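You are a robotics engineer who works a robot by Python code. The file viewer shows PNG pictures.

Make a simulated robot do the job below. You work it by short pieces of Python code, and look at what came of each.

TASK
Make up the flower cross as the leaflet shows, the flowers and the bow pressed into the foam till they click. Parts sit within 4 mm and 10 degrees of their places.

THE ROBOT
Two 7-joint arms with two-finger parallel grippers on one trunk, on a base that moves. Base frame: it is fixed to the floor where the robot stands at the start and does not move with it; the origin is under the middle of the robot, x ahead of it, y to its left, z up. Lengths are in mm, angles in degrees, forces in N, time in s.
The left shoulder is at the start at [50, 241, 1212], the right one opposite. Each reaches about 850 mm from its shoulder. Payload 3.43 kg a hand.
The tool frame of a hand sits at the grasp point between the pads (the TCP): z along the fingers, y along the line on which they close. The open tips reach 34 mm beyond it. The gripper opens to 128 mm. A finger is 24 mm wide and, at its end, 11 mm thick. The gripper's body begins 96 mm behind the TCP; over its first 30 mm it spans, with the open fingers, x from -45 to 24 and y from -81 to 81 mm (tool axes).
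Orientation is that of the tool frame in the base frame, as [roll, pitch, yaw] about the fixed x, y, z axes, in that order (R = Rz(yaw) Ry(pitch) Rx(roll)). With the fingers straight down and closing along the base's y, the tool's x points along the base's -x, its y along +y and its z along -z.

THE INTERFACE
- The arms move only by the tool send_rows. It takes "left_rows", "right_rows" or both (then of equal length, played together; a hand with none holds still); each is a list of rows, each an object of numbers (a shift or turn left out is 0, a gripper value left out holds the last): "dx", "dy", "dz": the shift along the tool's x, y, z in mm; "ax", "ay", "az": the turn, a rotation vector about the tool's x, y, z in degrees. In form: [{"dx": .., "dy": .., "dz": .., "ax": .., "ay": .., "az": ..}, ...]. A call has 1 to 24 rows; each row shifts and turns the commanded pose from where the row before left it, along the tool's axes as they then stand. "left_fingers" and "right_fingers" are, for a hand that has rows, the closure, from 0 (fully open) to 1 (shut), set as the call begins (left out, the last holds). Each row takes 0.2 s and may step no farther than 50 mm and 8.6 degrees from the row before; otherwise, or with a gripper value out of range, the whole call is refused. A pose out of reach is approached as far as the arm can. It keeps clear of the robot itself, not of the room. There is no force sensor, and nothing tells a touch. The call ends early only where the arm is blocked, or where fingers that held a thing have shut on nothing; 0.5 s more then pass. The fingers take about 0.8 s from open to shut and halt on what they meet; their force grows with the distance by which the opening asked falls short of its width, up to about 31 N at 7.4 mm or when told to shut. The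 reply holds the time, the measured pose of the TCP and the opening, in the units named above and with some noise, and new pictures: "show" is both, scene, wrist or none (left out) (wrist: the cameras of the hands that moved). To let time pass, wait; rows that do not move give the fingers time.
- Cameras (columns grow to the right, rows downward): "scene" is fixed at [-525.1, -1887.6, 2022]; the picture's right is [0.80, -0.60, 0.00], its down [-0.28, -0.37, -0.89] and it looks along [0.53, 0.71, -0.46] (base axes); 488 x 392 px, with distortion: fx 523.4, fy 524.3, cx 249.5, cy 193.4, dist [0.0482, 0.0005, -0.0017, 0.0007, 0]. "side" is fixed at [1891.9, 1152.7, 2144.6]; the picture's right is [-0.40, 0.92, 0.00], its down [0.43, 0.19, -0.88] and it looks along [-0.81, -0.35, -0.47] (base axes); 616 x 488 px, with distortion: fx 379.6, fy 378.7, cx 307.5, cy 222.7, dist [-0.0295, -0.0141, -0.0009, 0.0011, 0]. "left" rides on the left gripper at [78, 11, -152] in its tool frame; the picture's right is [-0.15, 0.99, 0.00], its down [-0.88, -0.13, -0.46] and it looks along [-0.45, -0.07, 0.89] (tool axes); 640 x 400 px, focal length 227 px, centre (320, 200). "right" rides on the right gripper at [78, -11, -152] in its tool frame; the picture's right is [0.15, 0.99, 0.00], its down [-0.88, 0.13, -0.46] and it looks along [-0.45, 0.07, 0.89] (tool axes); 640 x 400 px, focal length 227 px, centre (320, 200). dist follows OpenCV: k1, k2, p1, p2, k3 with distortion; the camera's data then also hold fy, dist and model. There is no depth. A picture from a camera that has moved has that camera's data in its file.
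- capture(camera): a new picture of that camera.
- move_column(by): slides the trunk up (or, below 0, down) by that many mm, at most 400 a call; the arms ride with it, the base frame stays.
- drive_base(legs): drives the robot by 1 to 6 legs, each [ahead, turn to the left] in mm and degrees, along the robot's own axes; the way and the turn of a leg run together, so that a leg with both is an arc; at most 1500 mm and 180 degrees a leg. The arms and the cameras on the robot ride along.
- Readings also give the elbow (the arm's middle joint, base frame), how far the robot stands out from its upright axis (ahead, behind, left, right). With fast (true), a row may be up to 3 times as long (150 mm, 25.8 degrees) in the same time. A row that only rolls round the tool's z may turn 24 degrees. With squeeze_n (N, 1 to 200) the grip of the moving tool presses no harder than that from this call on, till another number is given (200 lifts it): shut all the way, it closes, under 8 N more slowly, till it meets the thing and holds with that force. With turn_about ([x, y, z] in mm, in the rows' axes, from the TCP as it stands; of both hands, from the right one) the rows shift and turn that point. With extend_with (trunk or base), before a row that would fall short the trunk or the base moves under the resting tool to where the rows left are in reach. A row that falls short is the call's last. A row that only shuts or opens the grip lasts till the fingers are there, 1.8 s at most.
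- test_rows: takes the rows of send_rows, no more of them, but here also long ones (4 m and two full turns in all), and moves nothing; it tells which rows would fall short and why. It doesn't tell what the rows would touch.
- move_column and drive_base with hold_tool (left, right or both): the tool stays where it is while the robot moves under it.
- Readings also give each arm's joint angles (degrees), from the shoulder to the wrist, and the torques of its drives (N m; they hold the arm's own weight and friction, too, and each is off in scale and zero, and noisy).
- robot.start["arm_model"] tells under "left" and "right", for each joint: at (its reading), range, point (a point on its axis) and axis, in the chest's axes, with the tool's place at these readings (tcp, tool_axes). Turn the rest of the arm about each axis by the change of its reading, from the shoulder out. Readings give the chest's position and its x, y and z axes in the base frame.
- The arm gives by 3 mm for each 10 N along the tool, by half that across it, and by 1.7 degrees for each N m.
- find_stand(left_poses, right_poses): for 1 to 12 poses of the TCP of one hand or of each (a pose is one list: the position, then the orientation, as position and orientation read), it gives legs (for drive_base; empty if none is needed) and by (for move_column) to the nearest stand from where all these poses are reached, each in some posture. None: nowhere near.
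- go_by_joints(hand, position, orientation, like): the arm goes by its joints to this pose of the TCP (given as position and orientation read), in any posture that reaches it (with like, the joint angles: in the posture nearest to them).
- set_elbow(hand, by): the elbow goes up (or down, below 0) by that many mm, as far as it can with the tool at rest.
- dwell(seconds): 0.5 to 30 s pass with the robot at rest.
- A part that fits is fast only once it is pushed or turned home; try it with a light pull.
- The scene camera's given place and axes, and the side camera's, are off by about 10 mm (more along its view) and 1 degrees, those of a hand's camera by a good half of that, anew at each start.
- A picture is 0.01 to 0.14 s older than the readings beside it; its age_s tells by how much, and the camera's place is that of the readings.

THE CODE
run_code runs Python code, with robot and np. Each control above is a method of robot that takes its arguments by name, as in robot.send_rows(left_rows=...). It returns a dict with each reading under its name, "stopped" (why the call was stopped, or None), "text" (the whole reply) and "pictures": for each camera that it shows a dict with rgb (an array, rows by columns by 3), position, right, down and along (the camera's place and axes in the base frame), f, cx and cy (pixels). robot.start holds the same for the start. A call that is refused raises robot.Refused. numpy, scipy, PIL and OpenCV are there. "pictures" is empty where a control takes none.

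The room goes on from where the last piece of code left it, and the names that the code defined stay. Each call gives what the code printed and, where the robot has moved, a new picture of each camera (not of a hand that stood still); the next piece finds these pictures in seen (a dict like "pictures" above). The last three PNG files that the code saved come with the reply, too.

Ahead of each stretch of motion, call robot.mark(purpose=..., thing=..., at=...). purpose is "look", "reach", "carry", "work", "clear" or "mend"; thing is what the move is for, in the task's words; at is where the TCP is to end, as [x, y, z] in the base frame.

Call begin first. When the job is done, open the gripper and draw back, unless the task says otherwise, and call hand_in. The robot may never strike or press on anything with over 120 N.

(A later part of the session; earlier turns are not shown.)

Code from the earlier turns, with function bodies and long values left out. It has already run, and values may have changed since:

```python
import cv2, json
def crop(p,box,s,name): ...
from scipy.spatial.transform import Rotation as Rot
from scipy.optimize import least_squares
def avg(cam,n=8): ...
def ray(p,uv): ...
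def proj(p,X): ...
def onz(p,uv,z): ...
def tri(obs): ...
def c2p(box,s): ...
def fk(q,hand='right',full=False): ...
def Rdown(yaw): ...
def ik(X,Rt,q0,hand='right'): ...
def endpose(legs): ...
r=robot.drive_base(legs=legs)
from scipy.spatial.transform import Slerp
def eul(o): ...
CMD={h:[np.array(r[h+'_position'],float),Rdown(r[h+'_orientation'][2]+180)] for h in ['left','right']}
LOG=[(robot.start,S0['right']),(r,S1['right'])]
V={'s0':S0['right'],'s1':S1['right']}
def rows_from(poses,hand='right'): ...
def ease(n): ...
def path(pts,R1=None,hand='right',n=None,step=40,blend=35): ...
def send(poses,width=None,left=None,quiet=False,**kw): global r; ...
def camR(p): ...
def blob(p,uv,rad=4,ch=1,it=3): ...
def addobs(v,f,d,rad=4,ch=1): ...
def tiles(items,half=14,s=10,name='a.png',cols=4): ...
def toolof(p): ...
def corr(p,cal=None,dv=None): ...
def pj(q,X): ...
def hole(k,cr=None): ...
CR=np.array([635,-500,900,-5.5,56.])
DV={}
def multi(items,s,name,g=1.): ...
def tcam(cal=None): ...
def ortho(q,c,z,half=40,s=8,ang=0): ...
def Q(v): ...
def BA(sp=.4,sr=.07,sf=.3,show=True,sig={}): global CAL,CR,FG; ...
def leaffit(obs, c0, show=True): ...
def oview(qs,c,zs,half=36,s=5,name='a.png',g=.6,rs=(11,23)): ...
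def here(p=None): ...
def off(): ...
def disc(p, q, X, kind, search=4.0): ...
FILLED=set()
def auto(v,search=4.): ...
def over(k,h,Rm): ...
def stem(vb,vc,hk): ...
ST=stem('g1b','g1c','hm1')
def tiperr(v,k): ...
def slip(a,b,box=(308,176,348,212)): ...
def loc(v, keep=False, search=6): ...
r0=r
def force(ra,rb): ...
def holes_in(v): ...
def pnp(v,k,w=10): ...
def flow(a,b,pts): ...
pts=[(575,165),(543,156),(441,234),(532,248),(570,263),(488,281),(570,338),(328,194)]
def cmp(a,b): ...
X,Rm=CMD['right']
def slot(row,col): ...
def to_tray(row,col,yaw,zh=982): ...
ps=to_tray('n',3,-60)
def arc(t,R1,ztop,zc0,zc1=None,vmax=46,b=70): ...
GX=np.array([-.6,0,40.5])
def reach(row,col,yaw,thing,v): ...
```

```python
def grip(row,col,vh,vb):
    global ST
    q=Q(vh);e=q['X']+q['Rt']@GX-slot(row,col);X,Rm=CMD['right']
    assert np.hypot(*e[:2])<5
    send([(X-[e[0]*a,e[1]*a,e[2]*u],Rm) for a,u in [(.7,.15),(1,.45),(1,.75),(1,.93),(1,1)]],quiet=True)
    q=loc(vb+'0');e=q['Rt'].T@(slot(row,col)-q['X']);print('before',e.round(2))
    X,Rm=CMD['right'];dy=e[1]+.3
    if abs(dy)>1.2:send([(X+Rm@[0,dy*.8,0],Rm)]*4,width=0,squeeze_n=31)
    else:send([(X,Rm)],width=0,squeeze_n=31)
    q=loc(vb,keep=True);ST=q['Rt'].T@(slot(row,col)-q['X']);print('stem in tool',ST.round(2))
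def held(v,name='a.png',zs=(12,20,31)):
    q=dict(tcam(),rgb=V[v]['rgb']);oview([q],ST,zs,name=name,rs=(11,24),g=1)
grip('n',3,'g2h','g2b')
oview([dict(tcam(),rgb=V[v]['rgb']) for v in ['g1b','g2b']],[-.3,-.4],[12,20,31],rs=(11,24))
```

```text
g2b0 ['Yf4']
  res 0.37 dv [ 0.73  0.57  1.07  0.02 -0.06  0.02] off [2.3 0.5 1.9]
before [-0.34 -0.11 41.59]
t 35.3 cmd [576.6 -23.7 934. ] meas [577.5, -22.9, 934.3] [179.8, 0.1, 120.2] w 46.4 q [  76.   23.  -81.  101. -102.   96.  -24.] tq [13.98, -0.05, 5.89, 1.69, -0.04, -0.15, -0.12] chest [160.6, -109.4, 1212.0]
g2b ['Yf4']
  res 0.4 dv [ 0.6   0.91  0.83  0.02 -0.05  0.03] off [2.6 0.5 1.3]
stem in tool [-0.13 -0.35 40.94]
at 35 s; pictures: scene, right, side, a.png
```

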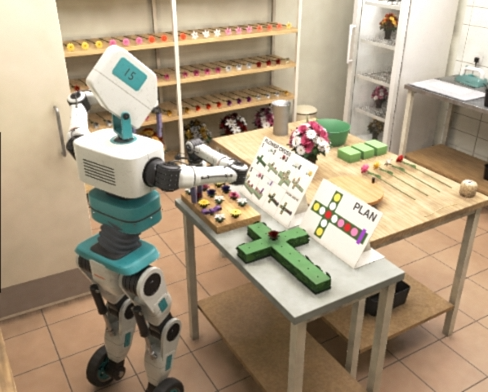

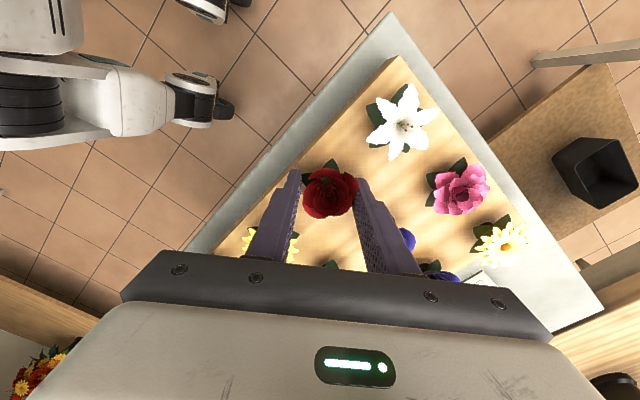

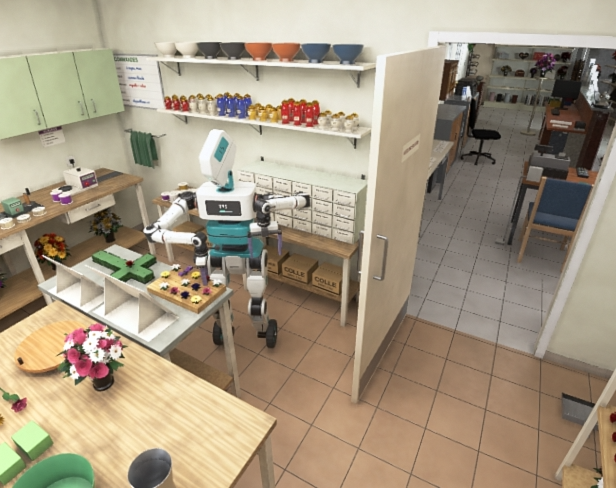

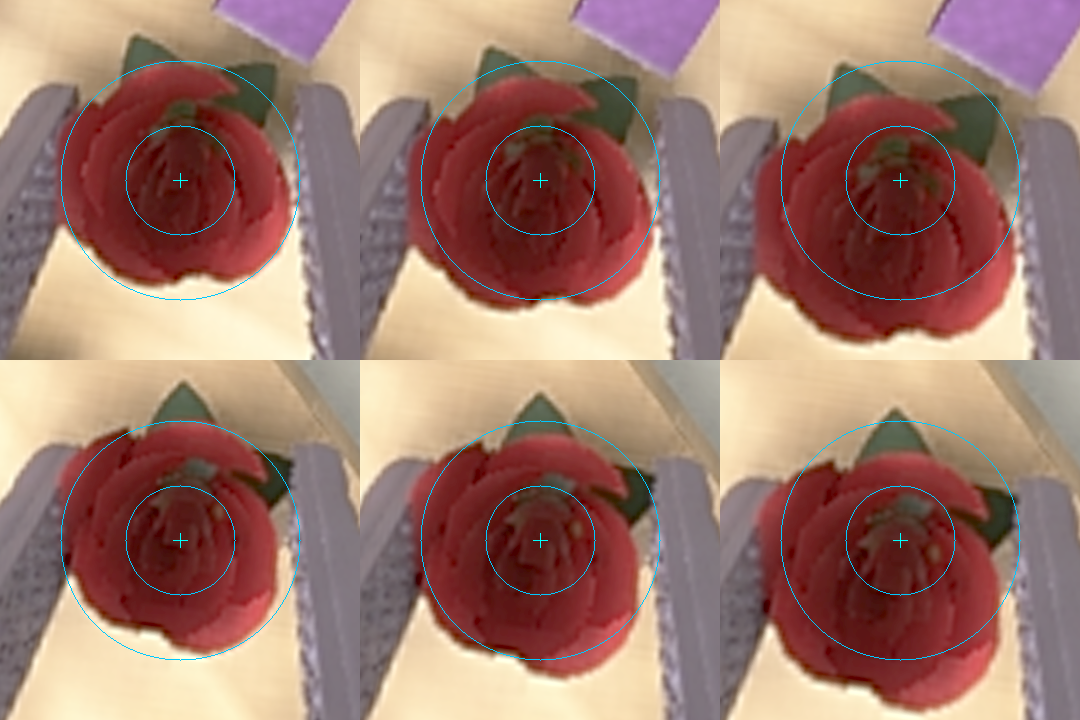

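```python
def carry(k,yaw,thing,v,vb,o=(2,1.2,.6)):
    Rm=Rdown(yaw);t=over(k,36,Rm)-o
    robot.mark(purpose='carry',thing=thing,at=[float(a) for a in over(k,0,Rm).round()])
    ps=arc(t,Rm,1028,978,988,vmax=49)
    if len(ps)>24:ps=[p for i,p in enumerate(ps) if i not in (0,len(ps)-2,len(ps)-4)[:len(ps)-24]]
    tt=robot.test_rows(right_rows=rows_from(ps))['text'];assert tt.startswith('every'),tt
    send(ps);loc(v,keep=True);print('tip err',tiperr(v,k).round(2),'slip',slip(vb,v))
carry('b3',-51,'red flower','p2a','g2b')
multi([(V[v],(290,150,370,230)) for v in ['g2b0','g2b','p2a']],5,'a.png',.6)
```

```text
t 40.0 cmd [ 624.7 -684.9  978.9] meas [624.8, -683.0, 979.4] [180.0, 0.0, 128.8] w 46.4 q [  78.  106.  -82.   79.  -86.   88. -136.] tq [3.39, 3.61, 5.62, 0.28, 0.04, -0.19, -0.09] chest [160.3, -110.0, 1210.6]
p2a ['b1', 'b2', 'b5', 'f1', 'f2']
  res 0.05 dv [ 0.65  0.16  0.2   0.01 -0.01 -0.03] off [1.6 0.9 0.6]
tip err [-0.2  -0.41  7.99] slip (array([0., 0.]), 0.94)
at 40 s; pictures: scene, right, side, a.png
```

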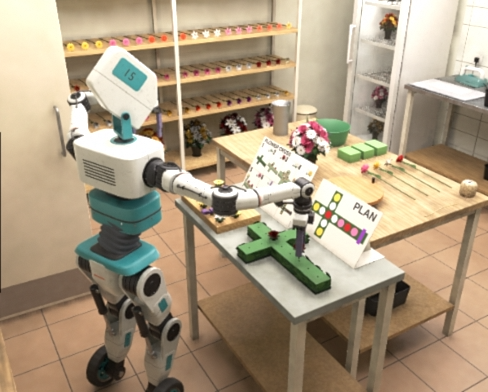

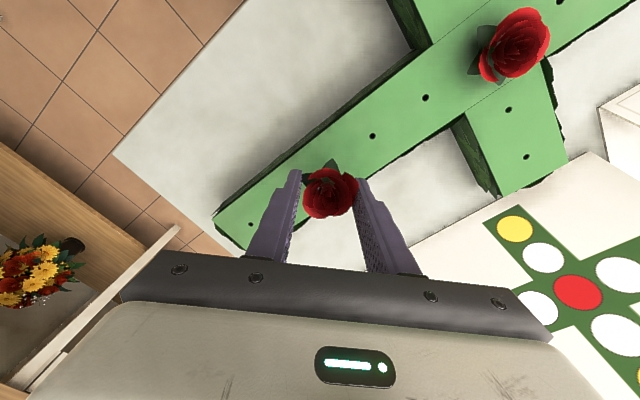

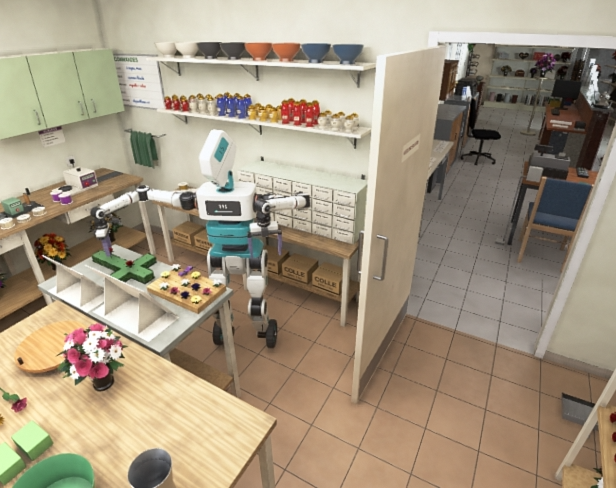

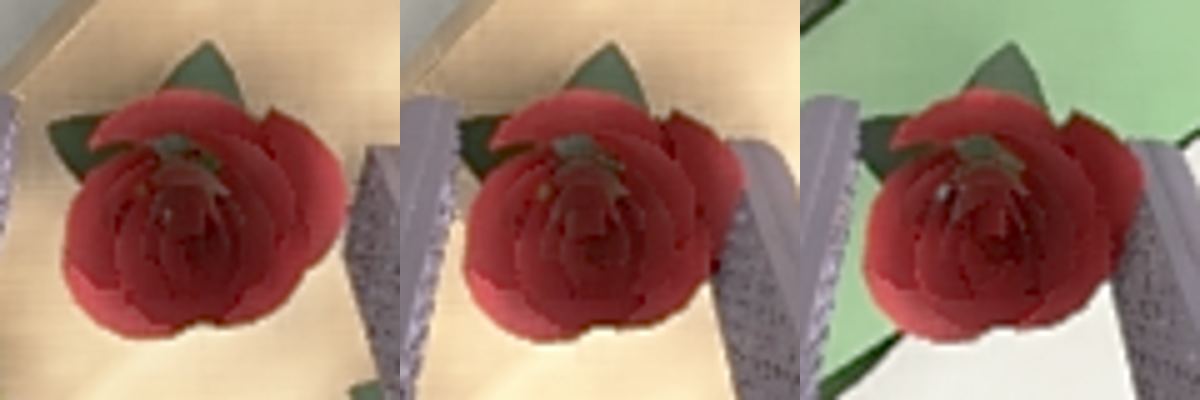

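```python
def feed(k,va,v,thing,R1=None):
    global r0,OFFZ
    e=tiperr(va,k);X,Rm=CMD['right'];R1=Rm if R1 is None else R1;sl=Slerp([0,1],Rot.from_matrix([Rm,R1]))
    assert np.hypot(*e[:2])<5 and 3<e[2]<14
    if np.hypot(*e[:2])>2.0:
        send([(X-[e[0]*.85,e[1]*.85,(e[2]-4)*u],Rm) for u in (.5,1)],quiet=True);loc(va+'2');va=va+'2';e=tiperr(va,k);X,Rm=CMD['right'];print('tip err',e.round(2))
    OFFZ=Q(va)['X'][2]-X[2];ra=r
    robot.mark(purpose='work',thing=thing,at=[float(a) for a in over(k,0,Rm).round()])
    x=X-[e[0]*.85,e[1]*.85,0]
    send([(x-[0,0,d],sl(u).as_matrix()) for d,u in [(e[2]*.3,.5),(e[2]*.7,1),(e[2]+1,1),(e[2]+5,1),(e[2]+9,1)]],quiet=True)
    q=loc(v);give=q['X'][2]-CMD['right'][0][2]-OFFZ;s=slip(va,v);r0=r
    print('fed',tiperr(v,k).round(2),'give',round(give,2),'slip',s,'F',force(ra,r))
    return give<1.8 and np.abs(s[0]).max()<1.1
def press(k,vin,v,over_=15.5):
    e=tiperr(vin,k);X,Rm=CMD['right'];z0=X[2]-(e[2]+28-.4);at=lambda z:(np.array([X[0],X[1],z]),Rm)
    send([at(z0+d) for d in (14,8,2,-4,-9,-13,-over_,-over_)],quiet=True)
    q=loc(v+'p');F=force(r0,r);zp=q['X'][2];print('pressed',(tiperr(v+'p',k)+[0,0,28]).round(2),'F',F,'slip',slip(vin,v+'p'))
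    if F[2]<23.5:
        z=CMD['right'][0][2];d=min(6,(27-F[2])/max(F[2]/over_,1));send([at(z-d*.6),at(z-d),at(z-d)],quiet=True)
        q=loc(v+'p');F=force(r0,r);zp=q['X'][2];print('pressed more',(tiperr(v+'p',k)+[0,0,28]).round(2),'F',F,'slip',slip(vin,v+'p'))
    z0=zp-(Q(vin)['X'][2]-X[2])
    send([at(z0+d) for d in (-9,-3,1.3,3)],quiet=True)
    q=loc(v+'t');F=force(r0,r);rise=q['X'][2]-zp;print('pulled: rise',round(rise,2),'F',F,'slip',slip(vin,v+'t'),'w',r['right_gripper_width'])
    return rise<.7 and F[2]<-3
if feed('b3','p2a','p2b','red flower',Rdown(-58)):print('HOLDS',press('b3','p2b','p2'))
```

```text
p2b ['b1', 'b2', 'f1', 'f2']
  res 0.13 dv [ 0.66  0.11  1.2   0.07 -0.03  0.01] off [1.2 0.9 1. ]
fed [-0.49 -0.18 -8.63] give 0.37 slip (array([ 0. , -0.2]), 0.98) F [ 0.3 -2.4  1.4]
p2p ['b1', 'b2', 'f1', 'f2']
  res 0.13 dv [ 0.69  0.55  0.57  0.05 -0.   -0.02] off [ 1.6  0.3 15.6]
pressed [ 0.41 -0.88 -0.42] F [-2.7 -2.  27.5] slip (array([0. , 0.2]), 0.93)
p2t ['b1', 'b2', 'f1', 'f2']
  res 0.15 dv [ 0.73  0.5  -0.78 -0.02  0.01 -0.06] off [1.3 0.5 0.3]
pulled: rise 2.31 F [ 1.4  1.4 -2.9] slip (array([-0.2,  0.2]), 0.93) w 46.4
HOLDS False
at 44 s; pictures: scene, right, side
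```

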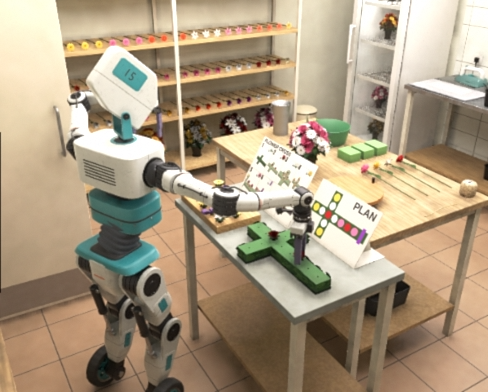

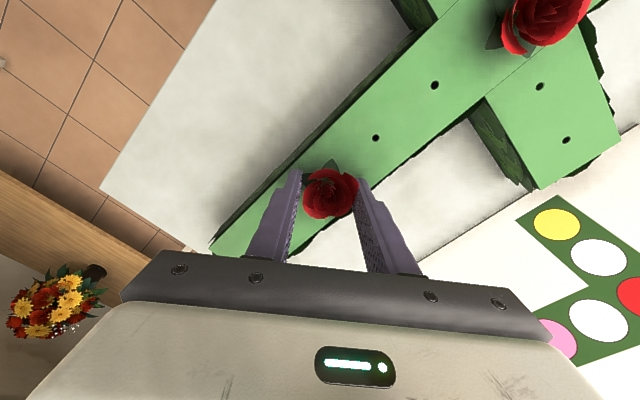

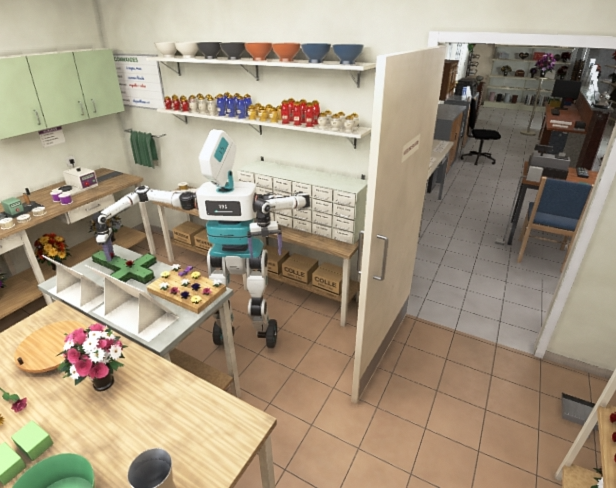

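```python
for v in ['p2a','p2b','p2p','p2t']:print(v,pnp(v,'b3'))
cmp('p2p','p2t')
q=Q('p2p');pts2=[(100,189),(556,224),(598,258),(555,196),(515,212),(598,319),(207,246),(537,189),(620,147),(330,195),(331,160)]
for p_,f_,z in zip(pts2,flow('p2p','p2t',pts2),[857,890,915,880,880,945,903,903,903,930,910]):
    X=onz(q,p_,z);print(p_,f_.round(2),(pj(q,X-[0,0,1])-pj(q,X)).round(2))
for rr,p in LOG[-4:]:print(rr['time'],rr['right_position'],rr['right_orientation'],rr['right_joint torques'],rr['chest position'],rr['right_joint angles'])
print(CMD['right'][0])
d=np.clip(128+2*(V['p2t']['rgb'].astype(int)-V['p2p']['rgb']),0,255).astype(np.uint8);crop(d,(0,0,640,400),2,'a.png')
```

```text
p2a (array([-0.23, -0.4 , 36.02]), array([-0.04, -0.08,  6.84]))
p2b (array([-0.47, -0.21, 18.99]), array([ 0.02, -0.02,  0.23]))
p2p (array([ 0.23, -0.75, -0.97]), array([-0.  , -0.42,  0.02]))
p2t (array([-0.15, -0.33,  0.78]), array([ 0.15, -0.21,  0.04]))
b1 [-1.27  0.86] per mm up [-0.58 -0.01]
b2 [-0.53  0.24] per mm up [-0.25 -0.25]
f1 [-2.45  0.93] per mm up [-1.12 -0.01]
f2 [-2.24  0.3 ] per mm up [-1.13 -0.26]
(100, 189) [1.08 0.19] [ 0.73 -0.35]
(556, 224) [-1.32 -0.  ] [-0.84 -0.51]
(598, 258) [-1.63 -0.34] [-1.04 -0.66]
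(555, 196) [-1.5   0.19] [-0.85 -0.41]
(515, 212) [-1.06  0.09] [-0.68 -0.45]
(598, 319) [-1.33 -0.46] [-1.04 -0.89]
(207, 246) [ 0.31 -0.05] [ 0.41 -0.58]
(537, 189) [-1.53  0.21] [-0.89 -0.44]
(620, 147) [-2.5   0.32] [-1.35 -0.29]
(330, 195) [-0.06 -0.03] [-0.04 -0.53]
(331, 160) [-0.02  0.1 ] [-0.05 -0.35]
40.0 [624.8, -683.0, 979.4] [180.0, 0.0, 128.8] [3.39, 3.61, 5.62, 0.28, 0.04, -0.19, -0.09] [160.3, -110.0, 1210.6] [78.4, 105.5, -81.9, 79.3, -86.4, 87.5, -135.6]
41.3 [623.7, -682.8, 961.6] [-180.0, 0.2, 122.2] [2.83, 2.38, 5.28, 1.27, 0.61, -0.02, -0.09] [160.3, -110.2, 1211.0] [80.4, 105.3, -86.3, 79.7, -86.8, 84.9, -128.6]
42.9 [624.2, -684.0, 943.4] [179.8, 0.4, 121.9] [-1.68, -1.93, -2.22, 2.19, 1.39, -0.62, -0.03] [158.6, -106.9, 1211.4] [78.8, 104.4, -89.4, 78.2, -85.2, 80.3, -129.3]
44.1 [624.3, -684.1, 945.9] [179.9, 0.1, 122.0] [3.44, 2.73, 5.6, 0.03, 0.28, 0.34, -0.16] [160.1, -108.9, 1211.6] [78.6, 105.0, -88.2, 79.1, -85.4, 81.4, -129.0]
[ 624.88486654 -684.5354859   945.16598346]
at 44 s; pictures: a.png
```

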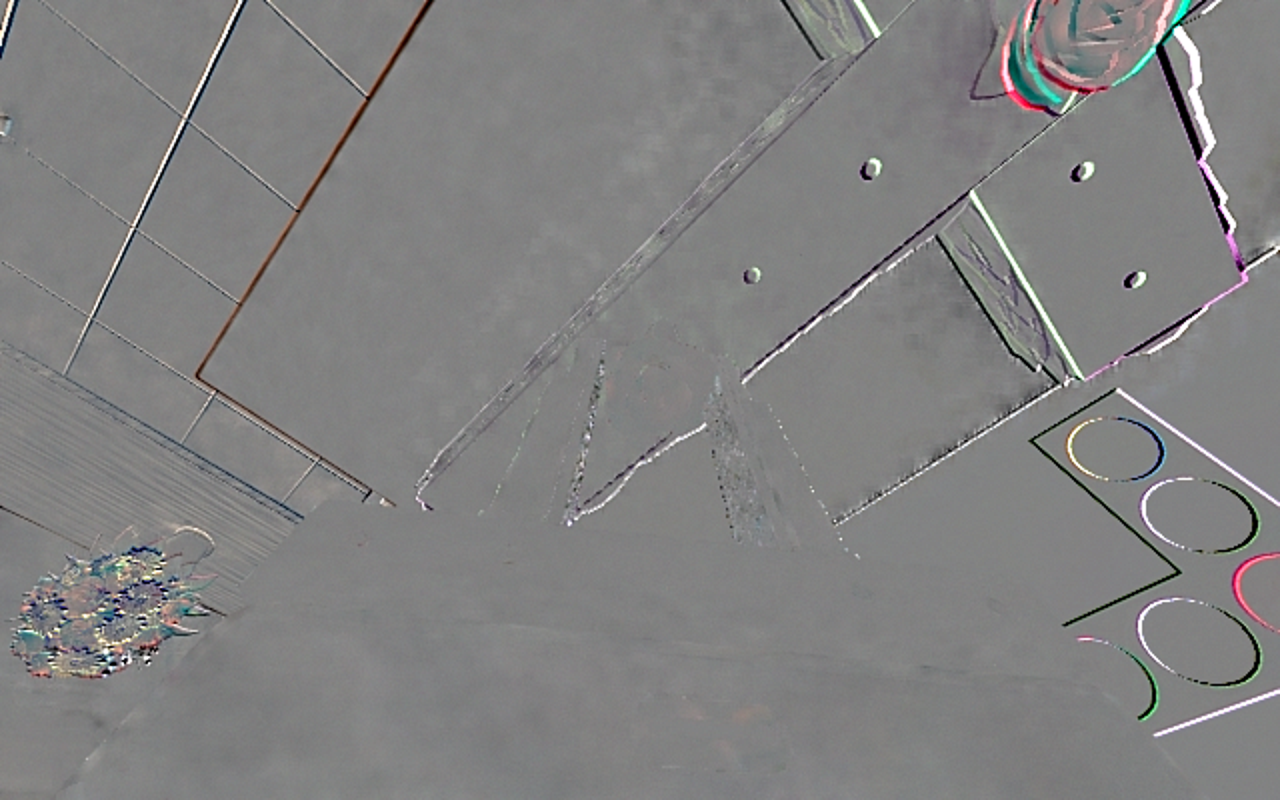

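```python
GM=np.full((400,640),255,np.uint8)
cv2.fillPoly(GM,[np.array([(15,400),(110,285),(158,240),(212,243),(280,155),(380,165),(455,268),(518,278),(565,335),(625,400)])],0);cv2.circle(GM,(329,188),46,0,-1)
def depthpt(q,uv):
    a=np.radians(CR[3]);M=np.array([[np.cos(a),np.sin(a)],[-np.sin(a),np.cos(a)]]);l=lambda X:M@(X[:2]-CR[:2])
    o,v=ray(q,uv)
    if v[2]>-.1:return None
    X=onz(q,uv,927)
    if any(np.hypot(*(X-hole(k))[:2])<27 for k in FILLED):return X
    X=onz(q,uv,CR[2]);x,y=l(X)
    if (abs(x)<40 and -328<y<155) or (abs(y)<40 and abs(x)<155):return X
    X=onz(q,uv,896);x,y=l(X)
    if -148<x<78 and 215<y<590:return X
    X=onz(q,uv,857);x,y=l(X)
    if x>178 and -330<y<530:
        x0=l(o)[0];vx=(M@v[:2])[0];t=(178+(o[2]-857)*.62-x0)/(vx-.62*v[2]);return o+v*t
    if -172<x<430 and -400<y<615:return X
    return onz(q,uv,0)
def rel(pa,pb,q=None):
    q=corr(pa) if q is None else q
    def g(p):
        a=cv2.cvtColor(p['rgb'],cv2.COLOR_RGB2GRAY).astype(np.float32);a=cv2.GaussianBlur(a,(0,0),.9);return np.clip(a*135/a.mean(),0,255).astype(np.uint8)
    ga,gb=g(pa),g(pb);p=cv2.goodFeaturesToTrack(ga,250,.01,9,mask=GM,blockSize=5)
    n,st,_=cv2.calcOpticalFlowPyrLK(ga,gb,p,None,winSize=(15,15),maxLevel=1,criteria=(3,50,.001))
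    W=[];U=[]
    for a,b,s in zip(p[:,0],n[:,0],st[:,0]):
        X=depthpt(q,a)
        if s and X is not None and 8<a[0]<632 and 8<a[1]<392:W.append(X);U.append(b)
    W=np.array(W);U=np.array(U);c=q['X']+q['Rt']@[0,0,25]
    f=lambda x:np.ravel(pj(q,Rot.from_rotvec(-np.radians(x[3:])).apply(W-c-x[:3])+c)-U)
    s=least_squares(f,np.zeros(6),loss='cauchy',f_scale=.15);return s.x.round(2),len(W),round(float(np.median(abs(s.fun))),2)
V['p1r']=[p for rr,p in LOG if abs(rr['time']-28.0)<.05][0]
for a,b in [('p1d','p1e'),('p1e','p1f'),('p1e','p1g'),('p1e','p1h'),('p1h','p1i'),('p1i','p1r'),('p1f','p1r'),('p2p','p2t')]:print(a,b,rel(V[a],V[b]))
```

```text
p1d p1e (array([ 0.01,  0.02,  0.03, -0.08, -0.  ,  0.03]), 120, 0.07)
p1e p1f (array([ 0.44,  0.36,  1.46,  0.14, -0.12,  0.02]), 117, 0.11)
p1e p1g (array([ 0.16,  0.49,  5.76,  0.2 , -0.34, -0.05]), 117, 0.17)
p1e p1h (array([ 0.11, -0.03, -0.15, -0.13, -0.36,  0.08]), 117, 0.09)
p1h p1i (array([-0.01, -0.03, -0.05,  0.23,  0.22, -0.01]), 117, 0.08)
p1i p1r (array([ 0.5 ,  0.61,  3.84,  0.05, -0.16, -0.06]), 106, 0.1)
p1f p1r (array([ 0.17,  0.24,  2.19,  0.01, -0.19, -0.01]), 117, 0.1)
p2p p2t (array([-0.16,  0.55,  1.39,  0.16,  0.18,  0.02]), 131, 0.1)
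at 44 s; pictures: none, as the robot has not moved
```

```python
robot.mark(purpose='mend',thing='red flower',at=[627,-684,943])
X,Rm=CMD['right'];at=lambda z:(np.array([X[0],X[1],z]),Rm)
send([at(X[2]+1.2)]);V['p2u']=avg('right',4);print(rel(V['p2t'],V['p2u']),force(r0,r))
send([at(z) for z in (950,960,970,974,971,965,957,950)]);V['p2v']=avg('right',4);print(rel(V['p2p'],V['p2v']),force(r0,r));rv=r
send([at(z) for z in (946,943,942)]);V['p2w']=avg('right',4);print(rel(V['p2p'],V['p2w']),force(rv,r))
```

```text
t 44.4 cmd [ 624.9 -684.5  946.4] meas [625.6, -685.2, 948.1] [-180.0, 0.0, 122.0] w 46.4 q [  79.  105.  -88.   79.  -85.   82. -129.] tq [3.74, 3.06, 5.69, -0.24, 0.07, 0.15, -0.15] chest [160.2, -109.1, 1211.6]
(array([-0.08,  0.12,  1.96,  0.03,  0.17,  0.01]), 131, 0.1) [ 0.8  2.3 -2.9]
t 46.4 cmd [ 624.9 -684.5  950. ] meas [626.1, -684.2, 951.8] [179.8, 0.4, 122.0] w 46.4 q [  78.  105.  -86.   80.  -85.   82. -129.] tq [2.34, 2.58, 4.86, 0.63, 0.51, 0.34, -0.14] chest [160.2, -109.2, 1211.7]
(array([-0.5 ,  0.96,  9.58, -0.08,  0.07, -0.05]), 126, 0.22) [ 1.3  0.5 -0. ]
t 47.1 cmd [ 624.9 -684.5  942. ] meas [623.9, -684.3, 943.7] [179.9, 0.1, 121.9] w 46.4 q [  77.  105.  -88.   79.  -85.   81. -129.] tq [2.6, 2.81, 5.35, 0.21, 0.29, 0.21, -0.13] chest [160.1, -109.0, 1211.6]
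(array([-0.3 ,  0.63,  1.36,  0.09,  0.26,  0.01]), 131, 0.09) [-0.4  0.9 -1.3]
at 47 s; pictures: scene, side
```

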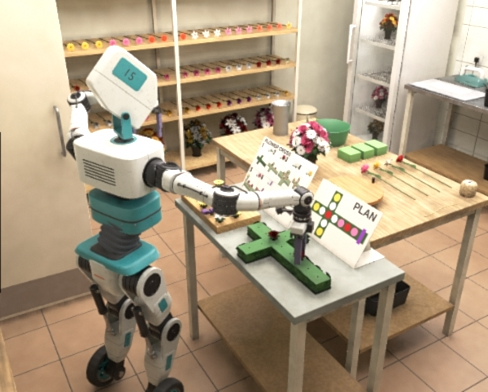

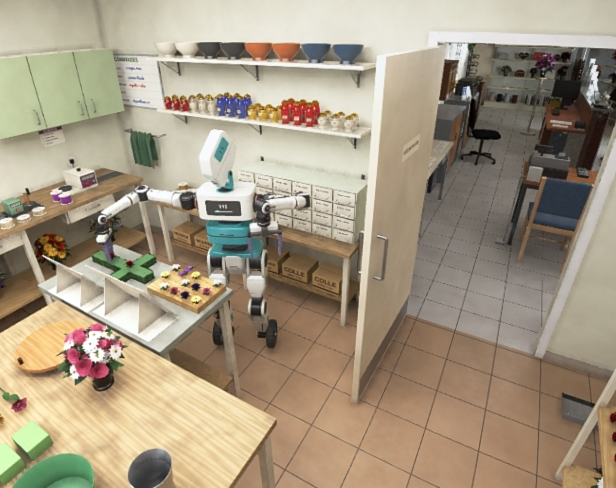

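```python
rv=r
send([at(z) for z in (939.5,938)]);V['p2x']=avg('right',4);print(rel(V['p2p'],V['p2x']),force(rv,r))
send([at(z) for z in (934,929,925,922.5,922.5)]);V['p2y']=avg('right',4);print(rel(V['p2p'],V['p2y']),force(rv,r),slip('p2b','p2y'))
robot.mark(purpose='work',thing='red flower',at=[627,-684,943])
send([at(z) for z in (929,936,941,943.3,944.4)]);V['p2z']=avg('right',4);print(rel(V['p2y'],V['p2z']),force(rv,r),slip('p2b','p2z'))
```

```text
t 47.8 cmd [ 624.9 -684.5  938. ] meas [625.0, -683.9, 942.0] [179.7, 0.3, 122.0] w 46.4 q [  77.  105.  -88.   79.  -85.   80. -129.] tq [1.25, 1.11, 2.9, 1.38, 1.02, 0.28, -0.15] chest [159.6, -108.6, 1211.8]
(array([ 0.01,  0.03, -0.03,  0.02,  0.07, -0.01]), 131, 0.05) [-0.1 -2.7  8.4]
t 48.9 cmd [ 624.9 -684.5  922.5] meas [624.2, -684.0, 937.9] [179.9, 0.5, 121.9] w 46.6 q [  80.  104.  -91.   78.  -86.   80. -129.] tq [-2.26, -2.41, -3.62, 2.98, 1.4, -0.45, -0.04] chest [158.0, -106.1, 1213.1]
(array([-0.14,  0.26, -3.67, -0.01, -0.02, -0.13]), 131, 0.13) [-3.2 -4.  33.2] (array([-0.2,  2.6]), 0.92)
t 50.2 cmd [ 624.9 -684.5  944.4] meas [625.8, -684.0, 945.2] [-179.9, 0.1, 122.1] w 46.7 q [  80.  105.  -89.   79.  -86.   82. -129.] tq [3.59, 2.79, 6.37, 0.58, 0.31, -0.15, -0.11] chest [160.9, -111.0, 1211.4]
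(array([0.07, 0.54, 5.21, 0.18, 0.53, 0.18]), 128, 0.19) [-1.3 -0.1 -2. ] (array([0.4, 3.2]), 0.92)
at 50 s; pictures: scene, side
```

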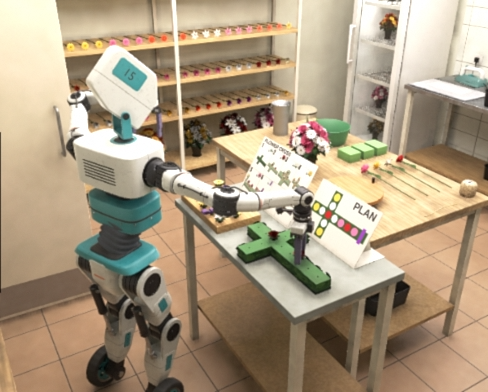

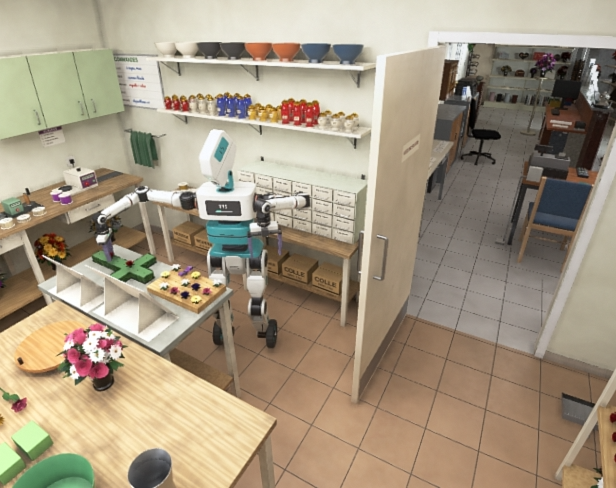

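```python
multi([(V[v],(290,150,370,230)) for v in ['p2x','p2y','p2z']],5,'a.png',.55)
pp=[(331,160),(330,170),(345,175),(355,185),(328,195),(307,200),(315,215),(338,214)]
print(flow('p2x','p2y',pp).round(2));print(flow('p2y','p2z',pp).round(2))
print(rel(V['p2p'],V['p2z']))
tc=tcam()
for z in (10,30):print(pj(tc,[0,0,z-3.67])-pj(tc,[0,0,z]),pj(tc,[26,0,z-3.67])-pj(tc,[26,0,z]))
```

```text
[[-0.01  1.57]
 [-0.03  1.7 ]
 [ 0.1   1.72]
 [ 0.6   1.06]
 [-0.11  2.33]
 [-0.5   2.13]
 [-0.2   2.61]
 [ 0.29  2.19]]
[[ 0.12  0.2 ]
 [ 0.14  0.22]
 [ 0.09  0.13]
 [-0.51 -0.08]
 [-0.18 -0.03]
 [ 0.21 -0.55]
 [-0.01  0.02]
 [-3.57 -0.44]]
(array([-0.08,  0.87,  1.5 ,  0.17,  0.51,  0.03]), 131, 0.11)
[0.09463066 1.99588321] [0.19971899 1.54865561]
[0.07857574 1.65726418] [0.16386261 1.2706191 ]
at 50 s; pictures: a.png
```

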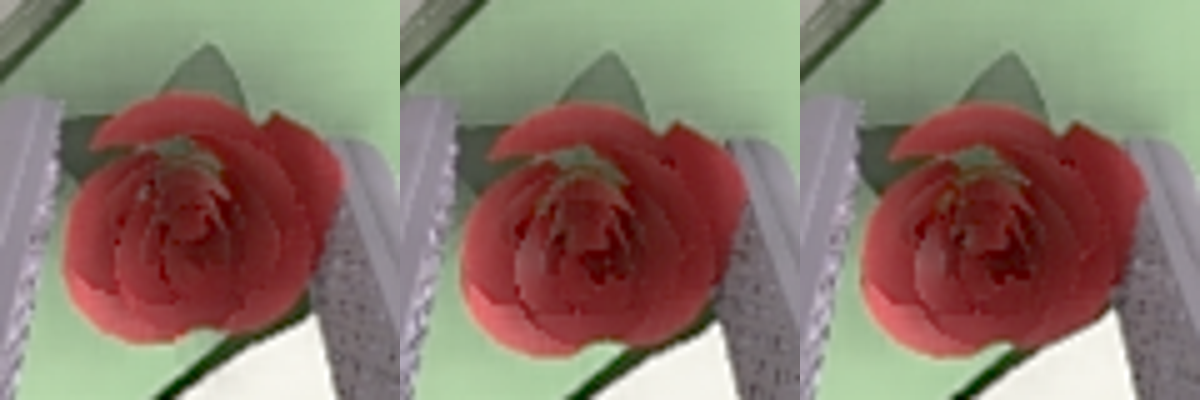

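```python
def fmove(pa,pb,ztop=14):
    # world shift of the held flower between two pictures
    m,_,_=rel(pa,pb);q=corr(pa);c=q['X']+q['Rt']@[0,0,25];tc=tcam()
    def g(p):
        a=p['rgb'].astype(np.float32)+12;a=(a[...,0]-a[...,1])/(a[...,0]+a[...,1]);return cv2.GaussianBlur(a,(0,0),1.)
    ga,gb=g(pa),g(pb);yy,xx=np.mgrid[163:224,312:346];uv=np.stack([xx.ravel(),yy.ravel()],1).astype(float)
    v=(uv[:,:1]-tc['cx'])/tc['f']*tc['right']+(uv[:,1:]-tc['cy'])/tc['f']*tc['down']+tc['along']
    Wt=tc['position']+v*((ztop-tc['position'][2])/v[:,2:]);W=q['X']+Wt@q['Rt'].T
    from scipy.ndimage import map_coordinates as mc
    u=pj(q,Rot.from_rotvec(-np.radians(m[3:])).apply(W-c-m[:3])+c)
    s=least_squares(lambda d:mc(gb,[u[:,1]+d[1],u[:,0]+d[0]],order=3)*d[2]+d[3]-ga[yy,xx].ravel(),[.01,.01,1,0],loss='soft_l1',f_scale=.03)
    print('hand moved',m,'flow if flower stays',(u-uv).mean(0).round(2),'seen',((u-uv).mean(0)+s.x[:2]).round(2))
    u2=pj(q,Rot.from_rotvec(-np.radians(m[3:])).apply(W-c-m[:3]*[0,0,1])+c);print('flow if it followed sideways and dropped',(u2-uv).mean(0).round(2))
fmove(V['p1i'],V['p1r']);fmove(V['p1h'],V['p1i']);fmove(V['p2x'],V['p2y'])
multi([(V[v],(290,150,370,230)) for v in ['p1h','p1i','p1r']],5,'a.png',.55)
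for t_,v in [(22.8,'p1f'),(27.2,'p1i'),(44.1,'p2t'),(44.4,'p2u'),(46.4,'p2v'),(41.3,'p2b'),(50.2,'p2z')]:
    p=[p for rr,p in LOG if abs(rr['time']-t_)<.05][0];print(v,p['age_s'],V[v]['age_s'],rel(p,V[v]))
print(rel(V['p2z'],avg('right',3)))
```

```text
hand moved [ 0.5   0.61  3.84  0.05 -0.16 -0.06] flow if flower stays [-0.99 -2.09] seen [-1.04 -1.91]
flow if it followed sideways and dropped [-0.08 -1.92]
hand moved [-0.01 -0.03 -0.05  0.23  0.22 -0.01] flow if flower stays [ 0.06 -0.04] seen [ 0.04 -0.02]
flow if it followed sideways and dropped [ 0.02 -0.03]
hand moved [-0.23  0.19 -3.55 -0.02 -0.09 -0.12] flow if flower stays [0.2  2.21] seen [0.21 2.22]
flow if it followed sideways and dropped [0.14 1.88]
p1f 0.109 0.109 (array([ 0.02,  0.01,  0.03,  0.  ,  0.  , -0.  ]), 119, 0.05)
p1i 0.104 0.104 (array([ 0.01,  0.  ,  0.04,  0.  , -0.  , -0.  ]), 115, 0.06)
p2t 0.132 0.132 (array([-0.01, -0.  ,  0.01,  0.  ,  0.01,  0.  ]), 128, 0.03)
p2u 0.116 0.116 (array([ 0.01, -0.  , -0.  ,  0.  ,  0.  ,  0.  ]), 126, 0.03)
p2v 0.104 0.104 (array([-0.,  0., -0., -0., -0., -0.]), 127, 0.01)
p2b 0.124 0.124 (array([ 0.,  0., -0., -0.,  0.,  0.]), 129, 0.01)
p2z 0.115 0.115 (array([ 0.01, -0.  ,  0.  , -0.  , -0.  , -0.  ]), 127, 0.02)
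(array([ 0.,  0.,  0., -0.,  0., -0.]), 127, 0.0)
at 50 s; pictures: a.png
```

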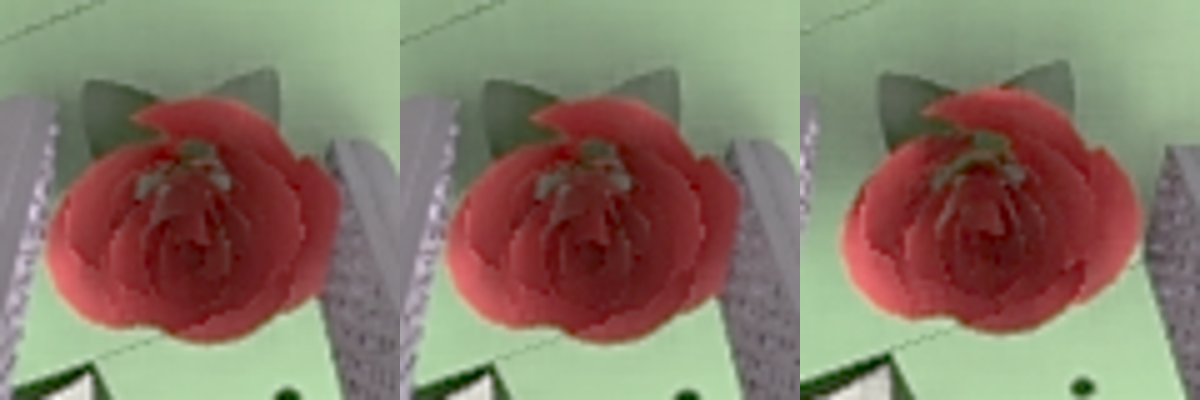

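```python
robot.mark(purpose='mend',thing='red flower',at=[627,-684,943])
send([tuple(CMD['right'])],width=56);V['p2r']=avg('right',4)
fmove(V['p2p'],V['p2r']);fmove(V['p2x'],V['p2r'])
multi([(V[v],(290,150,370,230)) for v in ['p2p','p2z','p2r']],5,'a.png',.55)
```

```text
t 50.9 cmd [ 624.9 -684.5  944.4] meas [626.0, -683.6, 945.5] [180.0, 0.1, 122.1] w 56.3 q [  80.  105.  -89.   79.  -86.   82. -129.] tq [3.66, 3.37, 5.46, -0.29, 0.01, -0.16, -0.17] chest [160.8, -110.8, 1211.5]
hand moved [0.41 1.31 2.42 0.08 0.48 0.08] flow if flower stays [-1.52 -0.5 ] seen [-1.55  0.09]
flow if it followed sideways and dropped [-0.14 -1.29]
hand moved [0.42 1.27 2.47 0.06 0.41 0.09] flow if flower stays [-1.5  -0.55] seen [-1.52  0.09]
flow if it followed sideways and dropped [-0.13 -1.3 ]
at 51 s; pictures: scene, right, side, a.png
```

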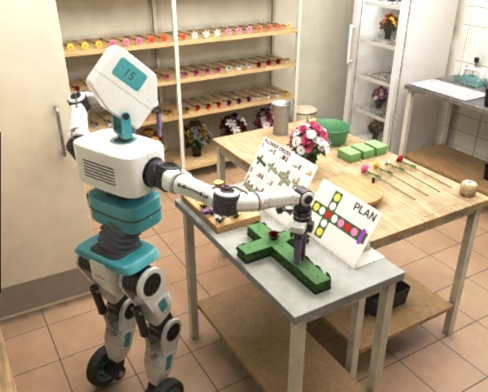

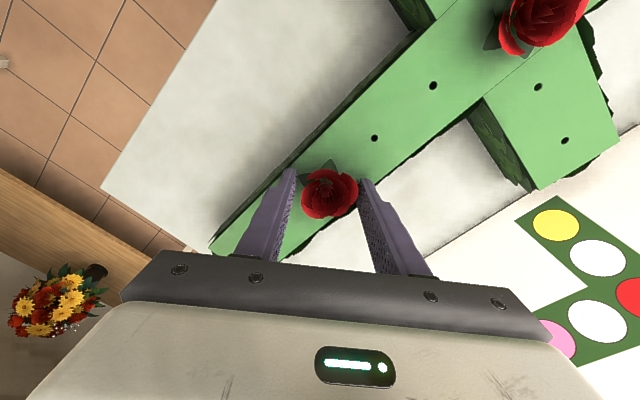

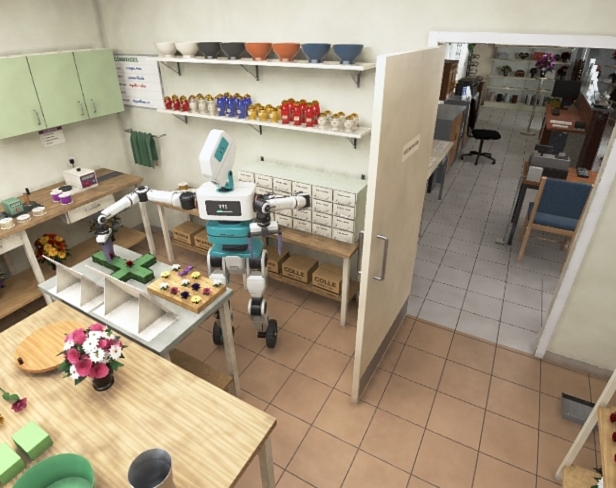

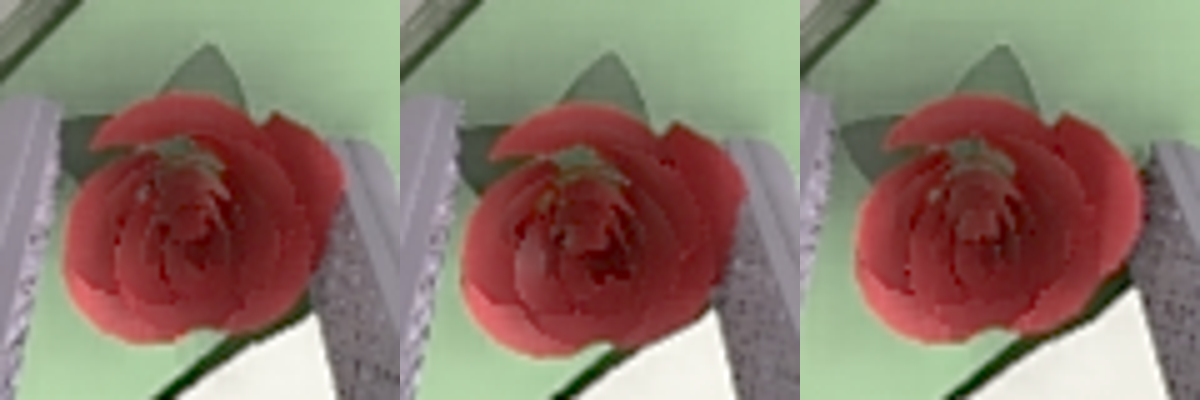

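```python
from scipy.ndimage import map_coordinates as mc
def lin(p):return cv2.GaussianBlur((p['rgb']/255.).astype(np.float32),(0,0),.8)
def track(pa,pb,uv,w=5,init=(0,0)):
    a,b=lin(pa),lin(pb);yy,xx=np.mgrid[-w:w+1,-w:w+1];xx=xx.ravel()+uv[0];yy=yy.ravel()+uv[1]
    A_=np.stack([mc(a[...,c],[yy,xx],order=3) for c in range(3)],1)
    from scipy.ndimage import spline_filter
    bs=[spline_filter(b[...,c].astype(float)) for c in range(3)]
    f=lambda d:np.ravel(np.stack([mc(bs[c],[yy+d[1],xx+d[0]],order=3,prefilter=False) for c in range(3)],1)*d[2]+d[3]-A_)
    return least_squares(f,[init[0]+.01,init[1]+.01,1,0]).x[:2]
def pnpq(v,d,w=10):
    W=np.array([hole(kk) for kk in d]);U=np.array(list(d.values()));d0=DV.get(v,np.zeros(6)).copy()
    s=least_squares(lambda x:np.r_[np.ravel(pj(corr(V[v],dv=x),W)-U)/.1,(x-d0)/([.6*w]*3+[.1*w]*3)],d0);return corr(V[v],dv=s.x)
for a,b,fp in [('p1i','p1r',[(308,167,909),(344,165,909),(322,173,922),(335,171,922),(330,217,926),(312,214,926),(343,214,926)]),('p2x','p2r',[(331,160,909),(322,170,922),(344,174,922),(335,217,926),(315,217,926),(345,209,926)])]:
    da,db=holes_in(a),holes_in(b);ks=[k for k in da if k in db];qa=pnpq(a,{k:da[k] for k in ks});qb=pnpq(b,{k:da[k]+track(V[a],V[b],da[k],6,db[k]-da[k]) for k in ks})
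    print(a,b,ks,(qb['X']+qb['Rt']@[0,0,25]-qa['X']-qa['Rt']@[0,0,25]).round(2))
    for u,v,z in fp:
        e=pj(qb,onz(qa,(u,v),z))-(u,v);s=track(V[a],V[b],(u,v),4,e);print((u,v),e.round(2),'resid',(s-e).round(2))
```

```text
p1i p1r ['t2', 't1', 'b2', 'b3', 'b4', 'b5', 'n2', 'n1', 'f1'] [0.61 0.44 3.68]
(308, 167) [-0.57 -1.69] resid [0.3  0.26]
(344, 165) [-1.12 -1.71] resid [-0.15  0.4 ]
(322, 173) [-0.79 -1.88] resid [-0.35  0.2 ]
(335, 171) [-1.   -1.87] resid [-0.41  0.1 ]
(330, 217) [-0.82 -2.45] resid [-0.21  0.48]
(312, 214) [-0.55 -2.39] resid [-0.07  0.53]
(343, 214) [-1.04 -2.44] resid [-0.68  0.75]
p2x p2r ['b1', 'b2', 'f1', 'f2'] [0.59 1.18 1.6 ]
(331, 160) [-1.41  0.09] resid [0.1  0.13]
(322, 170) [-1.43 -0.15] resid [0.07 0.4 ]
(344, 174) [-1.63 -0.12] resid [-0.25  0.23]
(335, 217) [-1.52 -0.33] resid [-0.26  0.43]
(315, 217) [-1.37 -0.38] resid [0.13 0.39]
(345, 209) [-1.6 -0.3] resid [-0.33  0.5 ]
at 51 s; pictures: none, as the robot has not moved
```

```python
X,Rm=CMD['right'];X=X+[-.5,-1.2,-1.5];at=lambda z:(np.array([X[0],X[1],z]),Rm)
send([at(X[2])]*4,width=0,squeeze_n=31);V['q2a']=avg('right',4);print(rel(V['p2p'],V['q2a']));z0=X[2]
send([at(z0+d) for d in (6,16,26,31,28,22,14,8,4,4,4)]);V['q2b']=avg('right',4);rv=r;print(rel(V['q2a'],V['q2b']),slip('q2a','q2b'))
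```

```text
t 52.1 cmd [ 624.4 -685.7  942.9] meas [624.8, -683.8, 944.7] [180.0, 0.0, 122.1] w 46.5 q [  80.  105.  -89.   79.  -86.   81. -129.] tq [3.31, 3.24, 5.68, -0.12, -0.03, -0.13, -0.15] chest [160.8, -110.8, 1211.5]
(array([-0.46,  0.2 ,  1.21,  0.13,  0.46,  0.04]), 131, 0.13)
t 54.4 cmd [ 624.4 -685.7  946.9] meas [626.0, -685.0, 948.5] [180.0, 0.0, 122.1] w 46.5 q [  78.  105.  -88.   79.  -85.   82. -129.] tq [3.47, 3.76, 5.88, 0.08, -0.06, -0.08, -0.12] chest [160.8, -110.7, 1211.5]
(array([-0.04, -0.05,  3.56, -0.04,  0.01, -0.03]), 133, 0.12) (array([0., 0.]), 1.0)
at 54 s; pictures: scene, right, side
```

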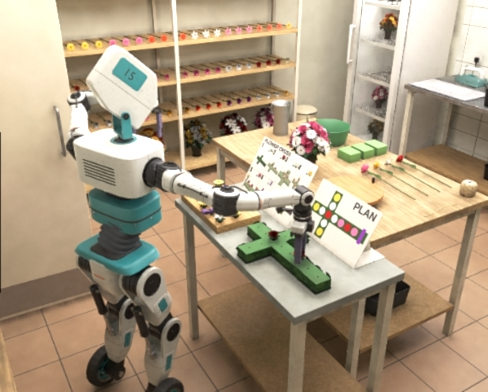

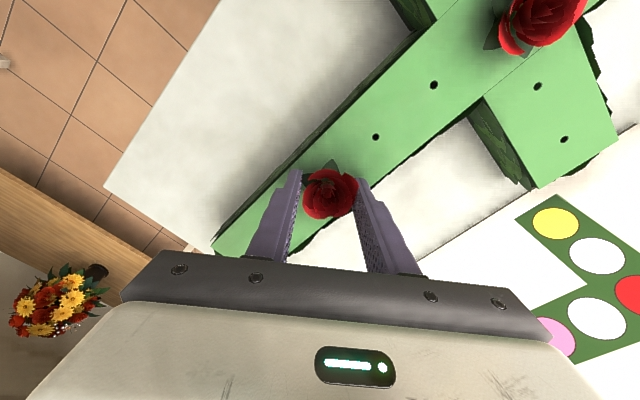

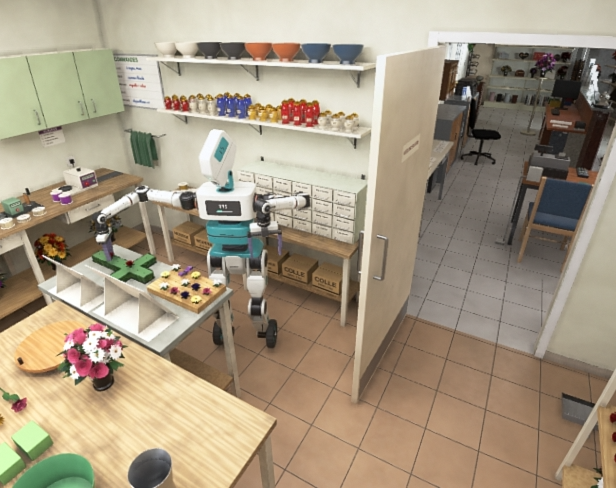

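```python
robot.mark(purpose='work',thing='red flower',at=[627,-684,944])
send([at(z0+d) for d in (0,-4,-8,-10,-10)]);V['q2c']=avg('right',4);m=rel(V['q2b'],V['q2c']);print(m,rel(V['q2a'],V['q2c']),slip('q2a','q2c'),force(rv,r))
zn=z0+4+m[0][2];print('neutral',zn)
```

```text
t 55.5 cmd [ 624.4 -685.7  932.9] meas [625.8, -684.5, 942.9] [180.0, 0.2, 122.0] w 46.5 q [  78.  104.  -88.   78.  -85.   80. -129.] tq [-0.18, 1.37, 0.77, -0.06, -0.01, -0.36, -0.08] chest [159.4, -109.3, 1213.1]
(array([ 0.3 ,  0.25, -4.83,  0.04, -0.05,  0.02]), 128, 0.14) (array([ 0.22,  0.14, -1.17, -0.  , -0.03,  0.  ]), 133, 0.08) (array([0., 0.]), 1.0) [-1.1  0.4 18. ]
neutral 942.0699999999999
at 56 s; pictures: scene, right, side
```

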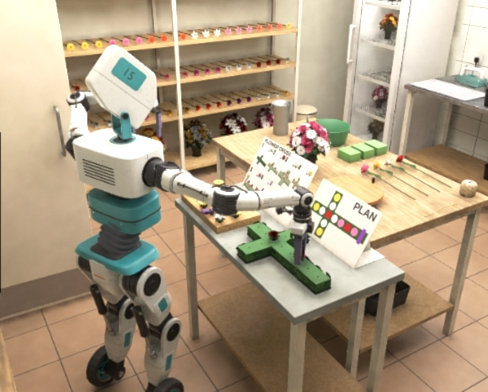

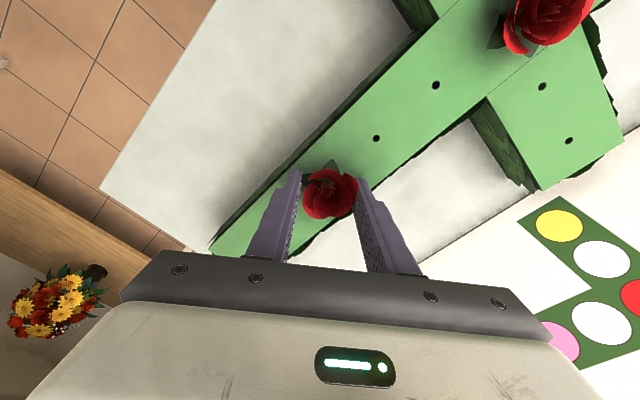

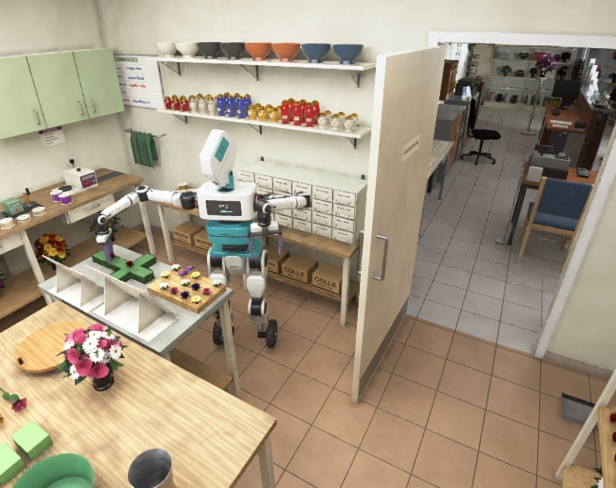

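```python
send([at(zn+d) for d in (-5,-1,.7,1.4,1.4,1.4)]);V['q2d']=avg('right',4);print(rel(V['q2c'],V['q2d']),slip('q2a','q2d'),force(rv,r))
```

```text
t 56.8 cmd [ 624.4 -685.7  943.5] meas [625.8, -684.5, 942.9] [-179.9, 0.0, 122.1] w 46.5 q [  78.  105.  -88.   79.  -85.   81. -129.] tq [3.19, 5.08, 5.98, -1.23, -0.68, 0.06, -0.14] chest [162.3, -110.0, 1210.6]
(array([ 0.  ,  0.03, -0.05,  0.07,  0.03,  0.03]), 129, 0.05) (array([0., 0.]), 1.0) [ 0.8  2.5 -1.6]
at 57 s; pictures: scene, side
```

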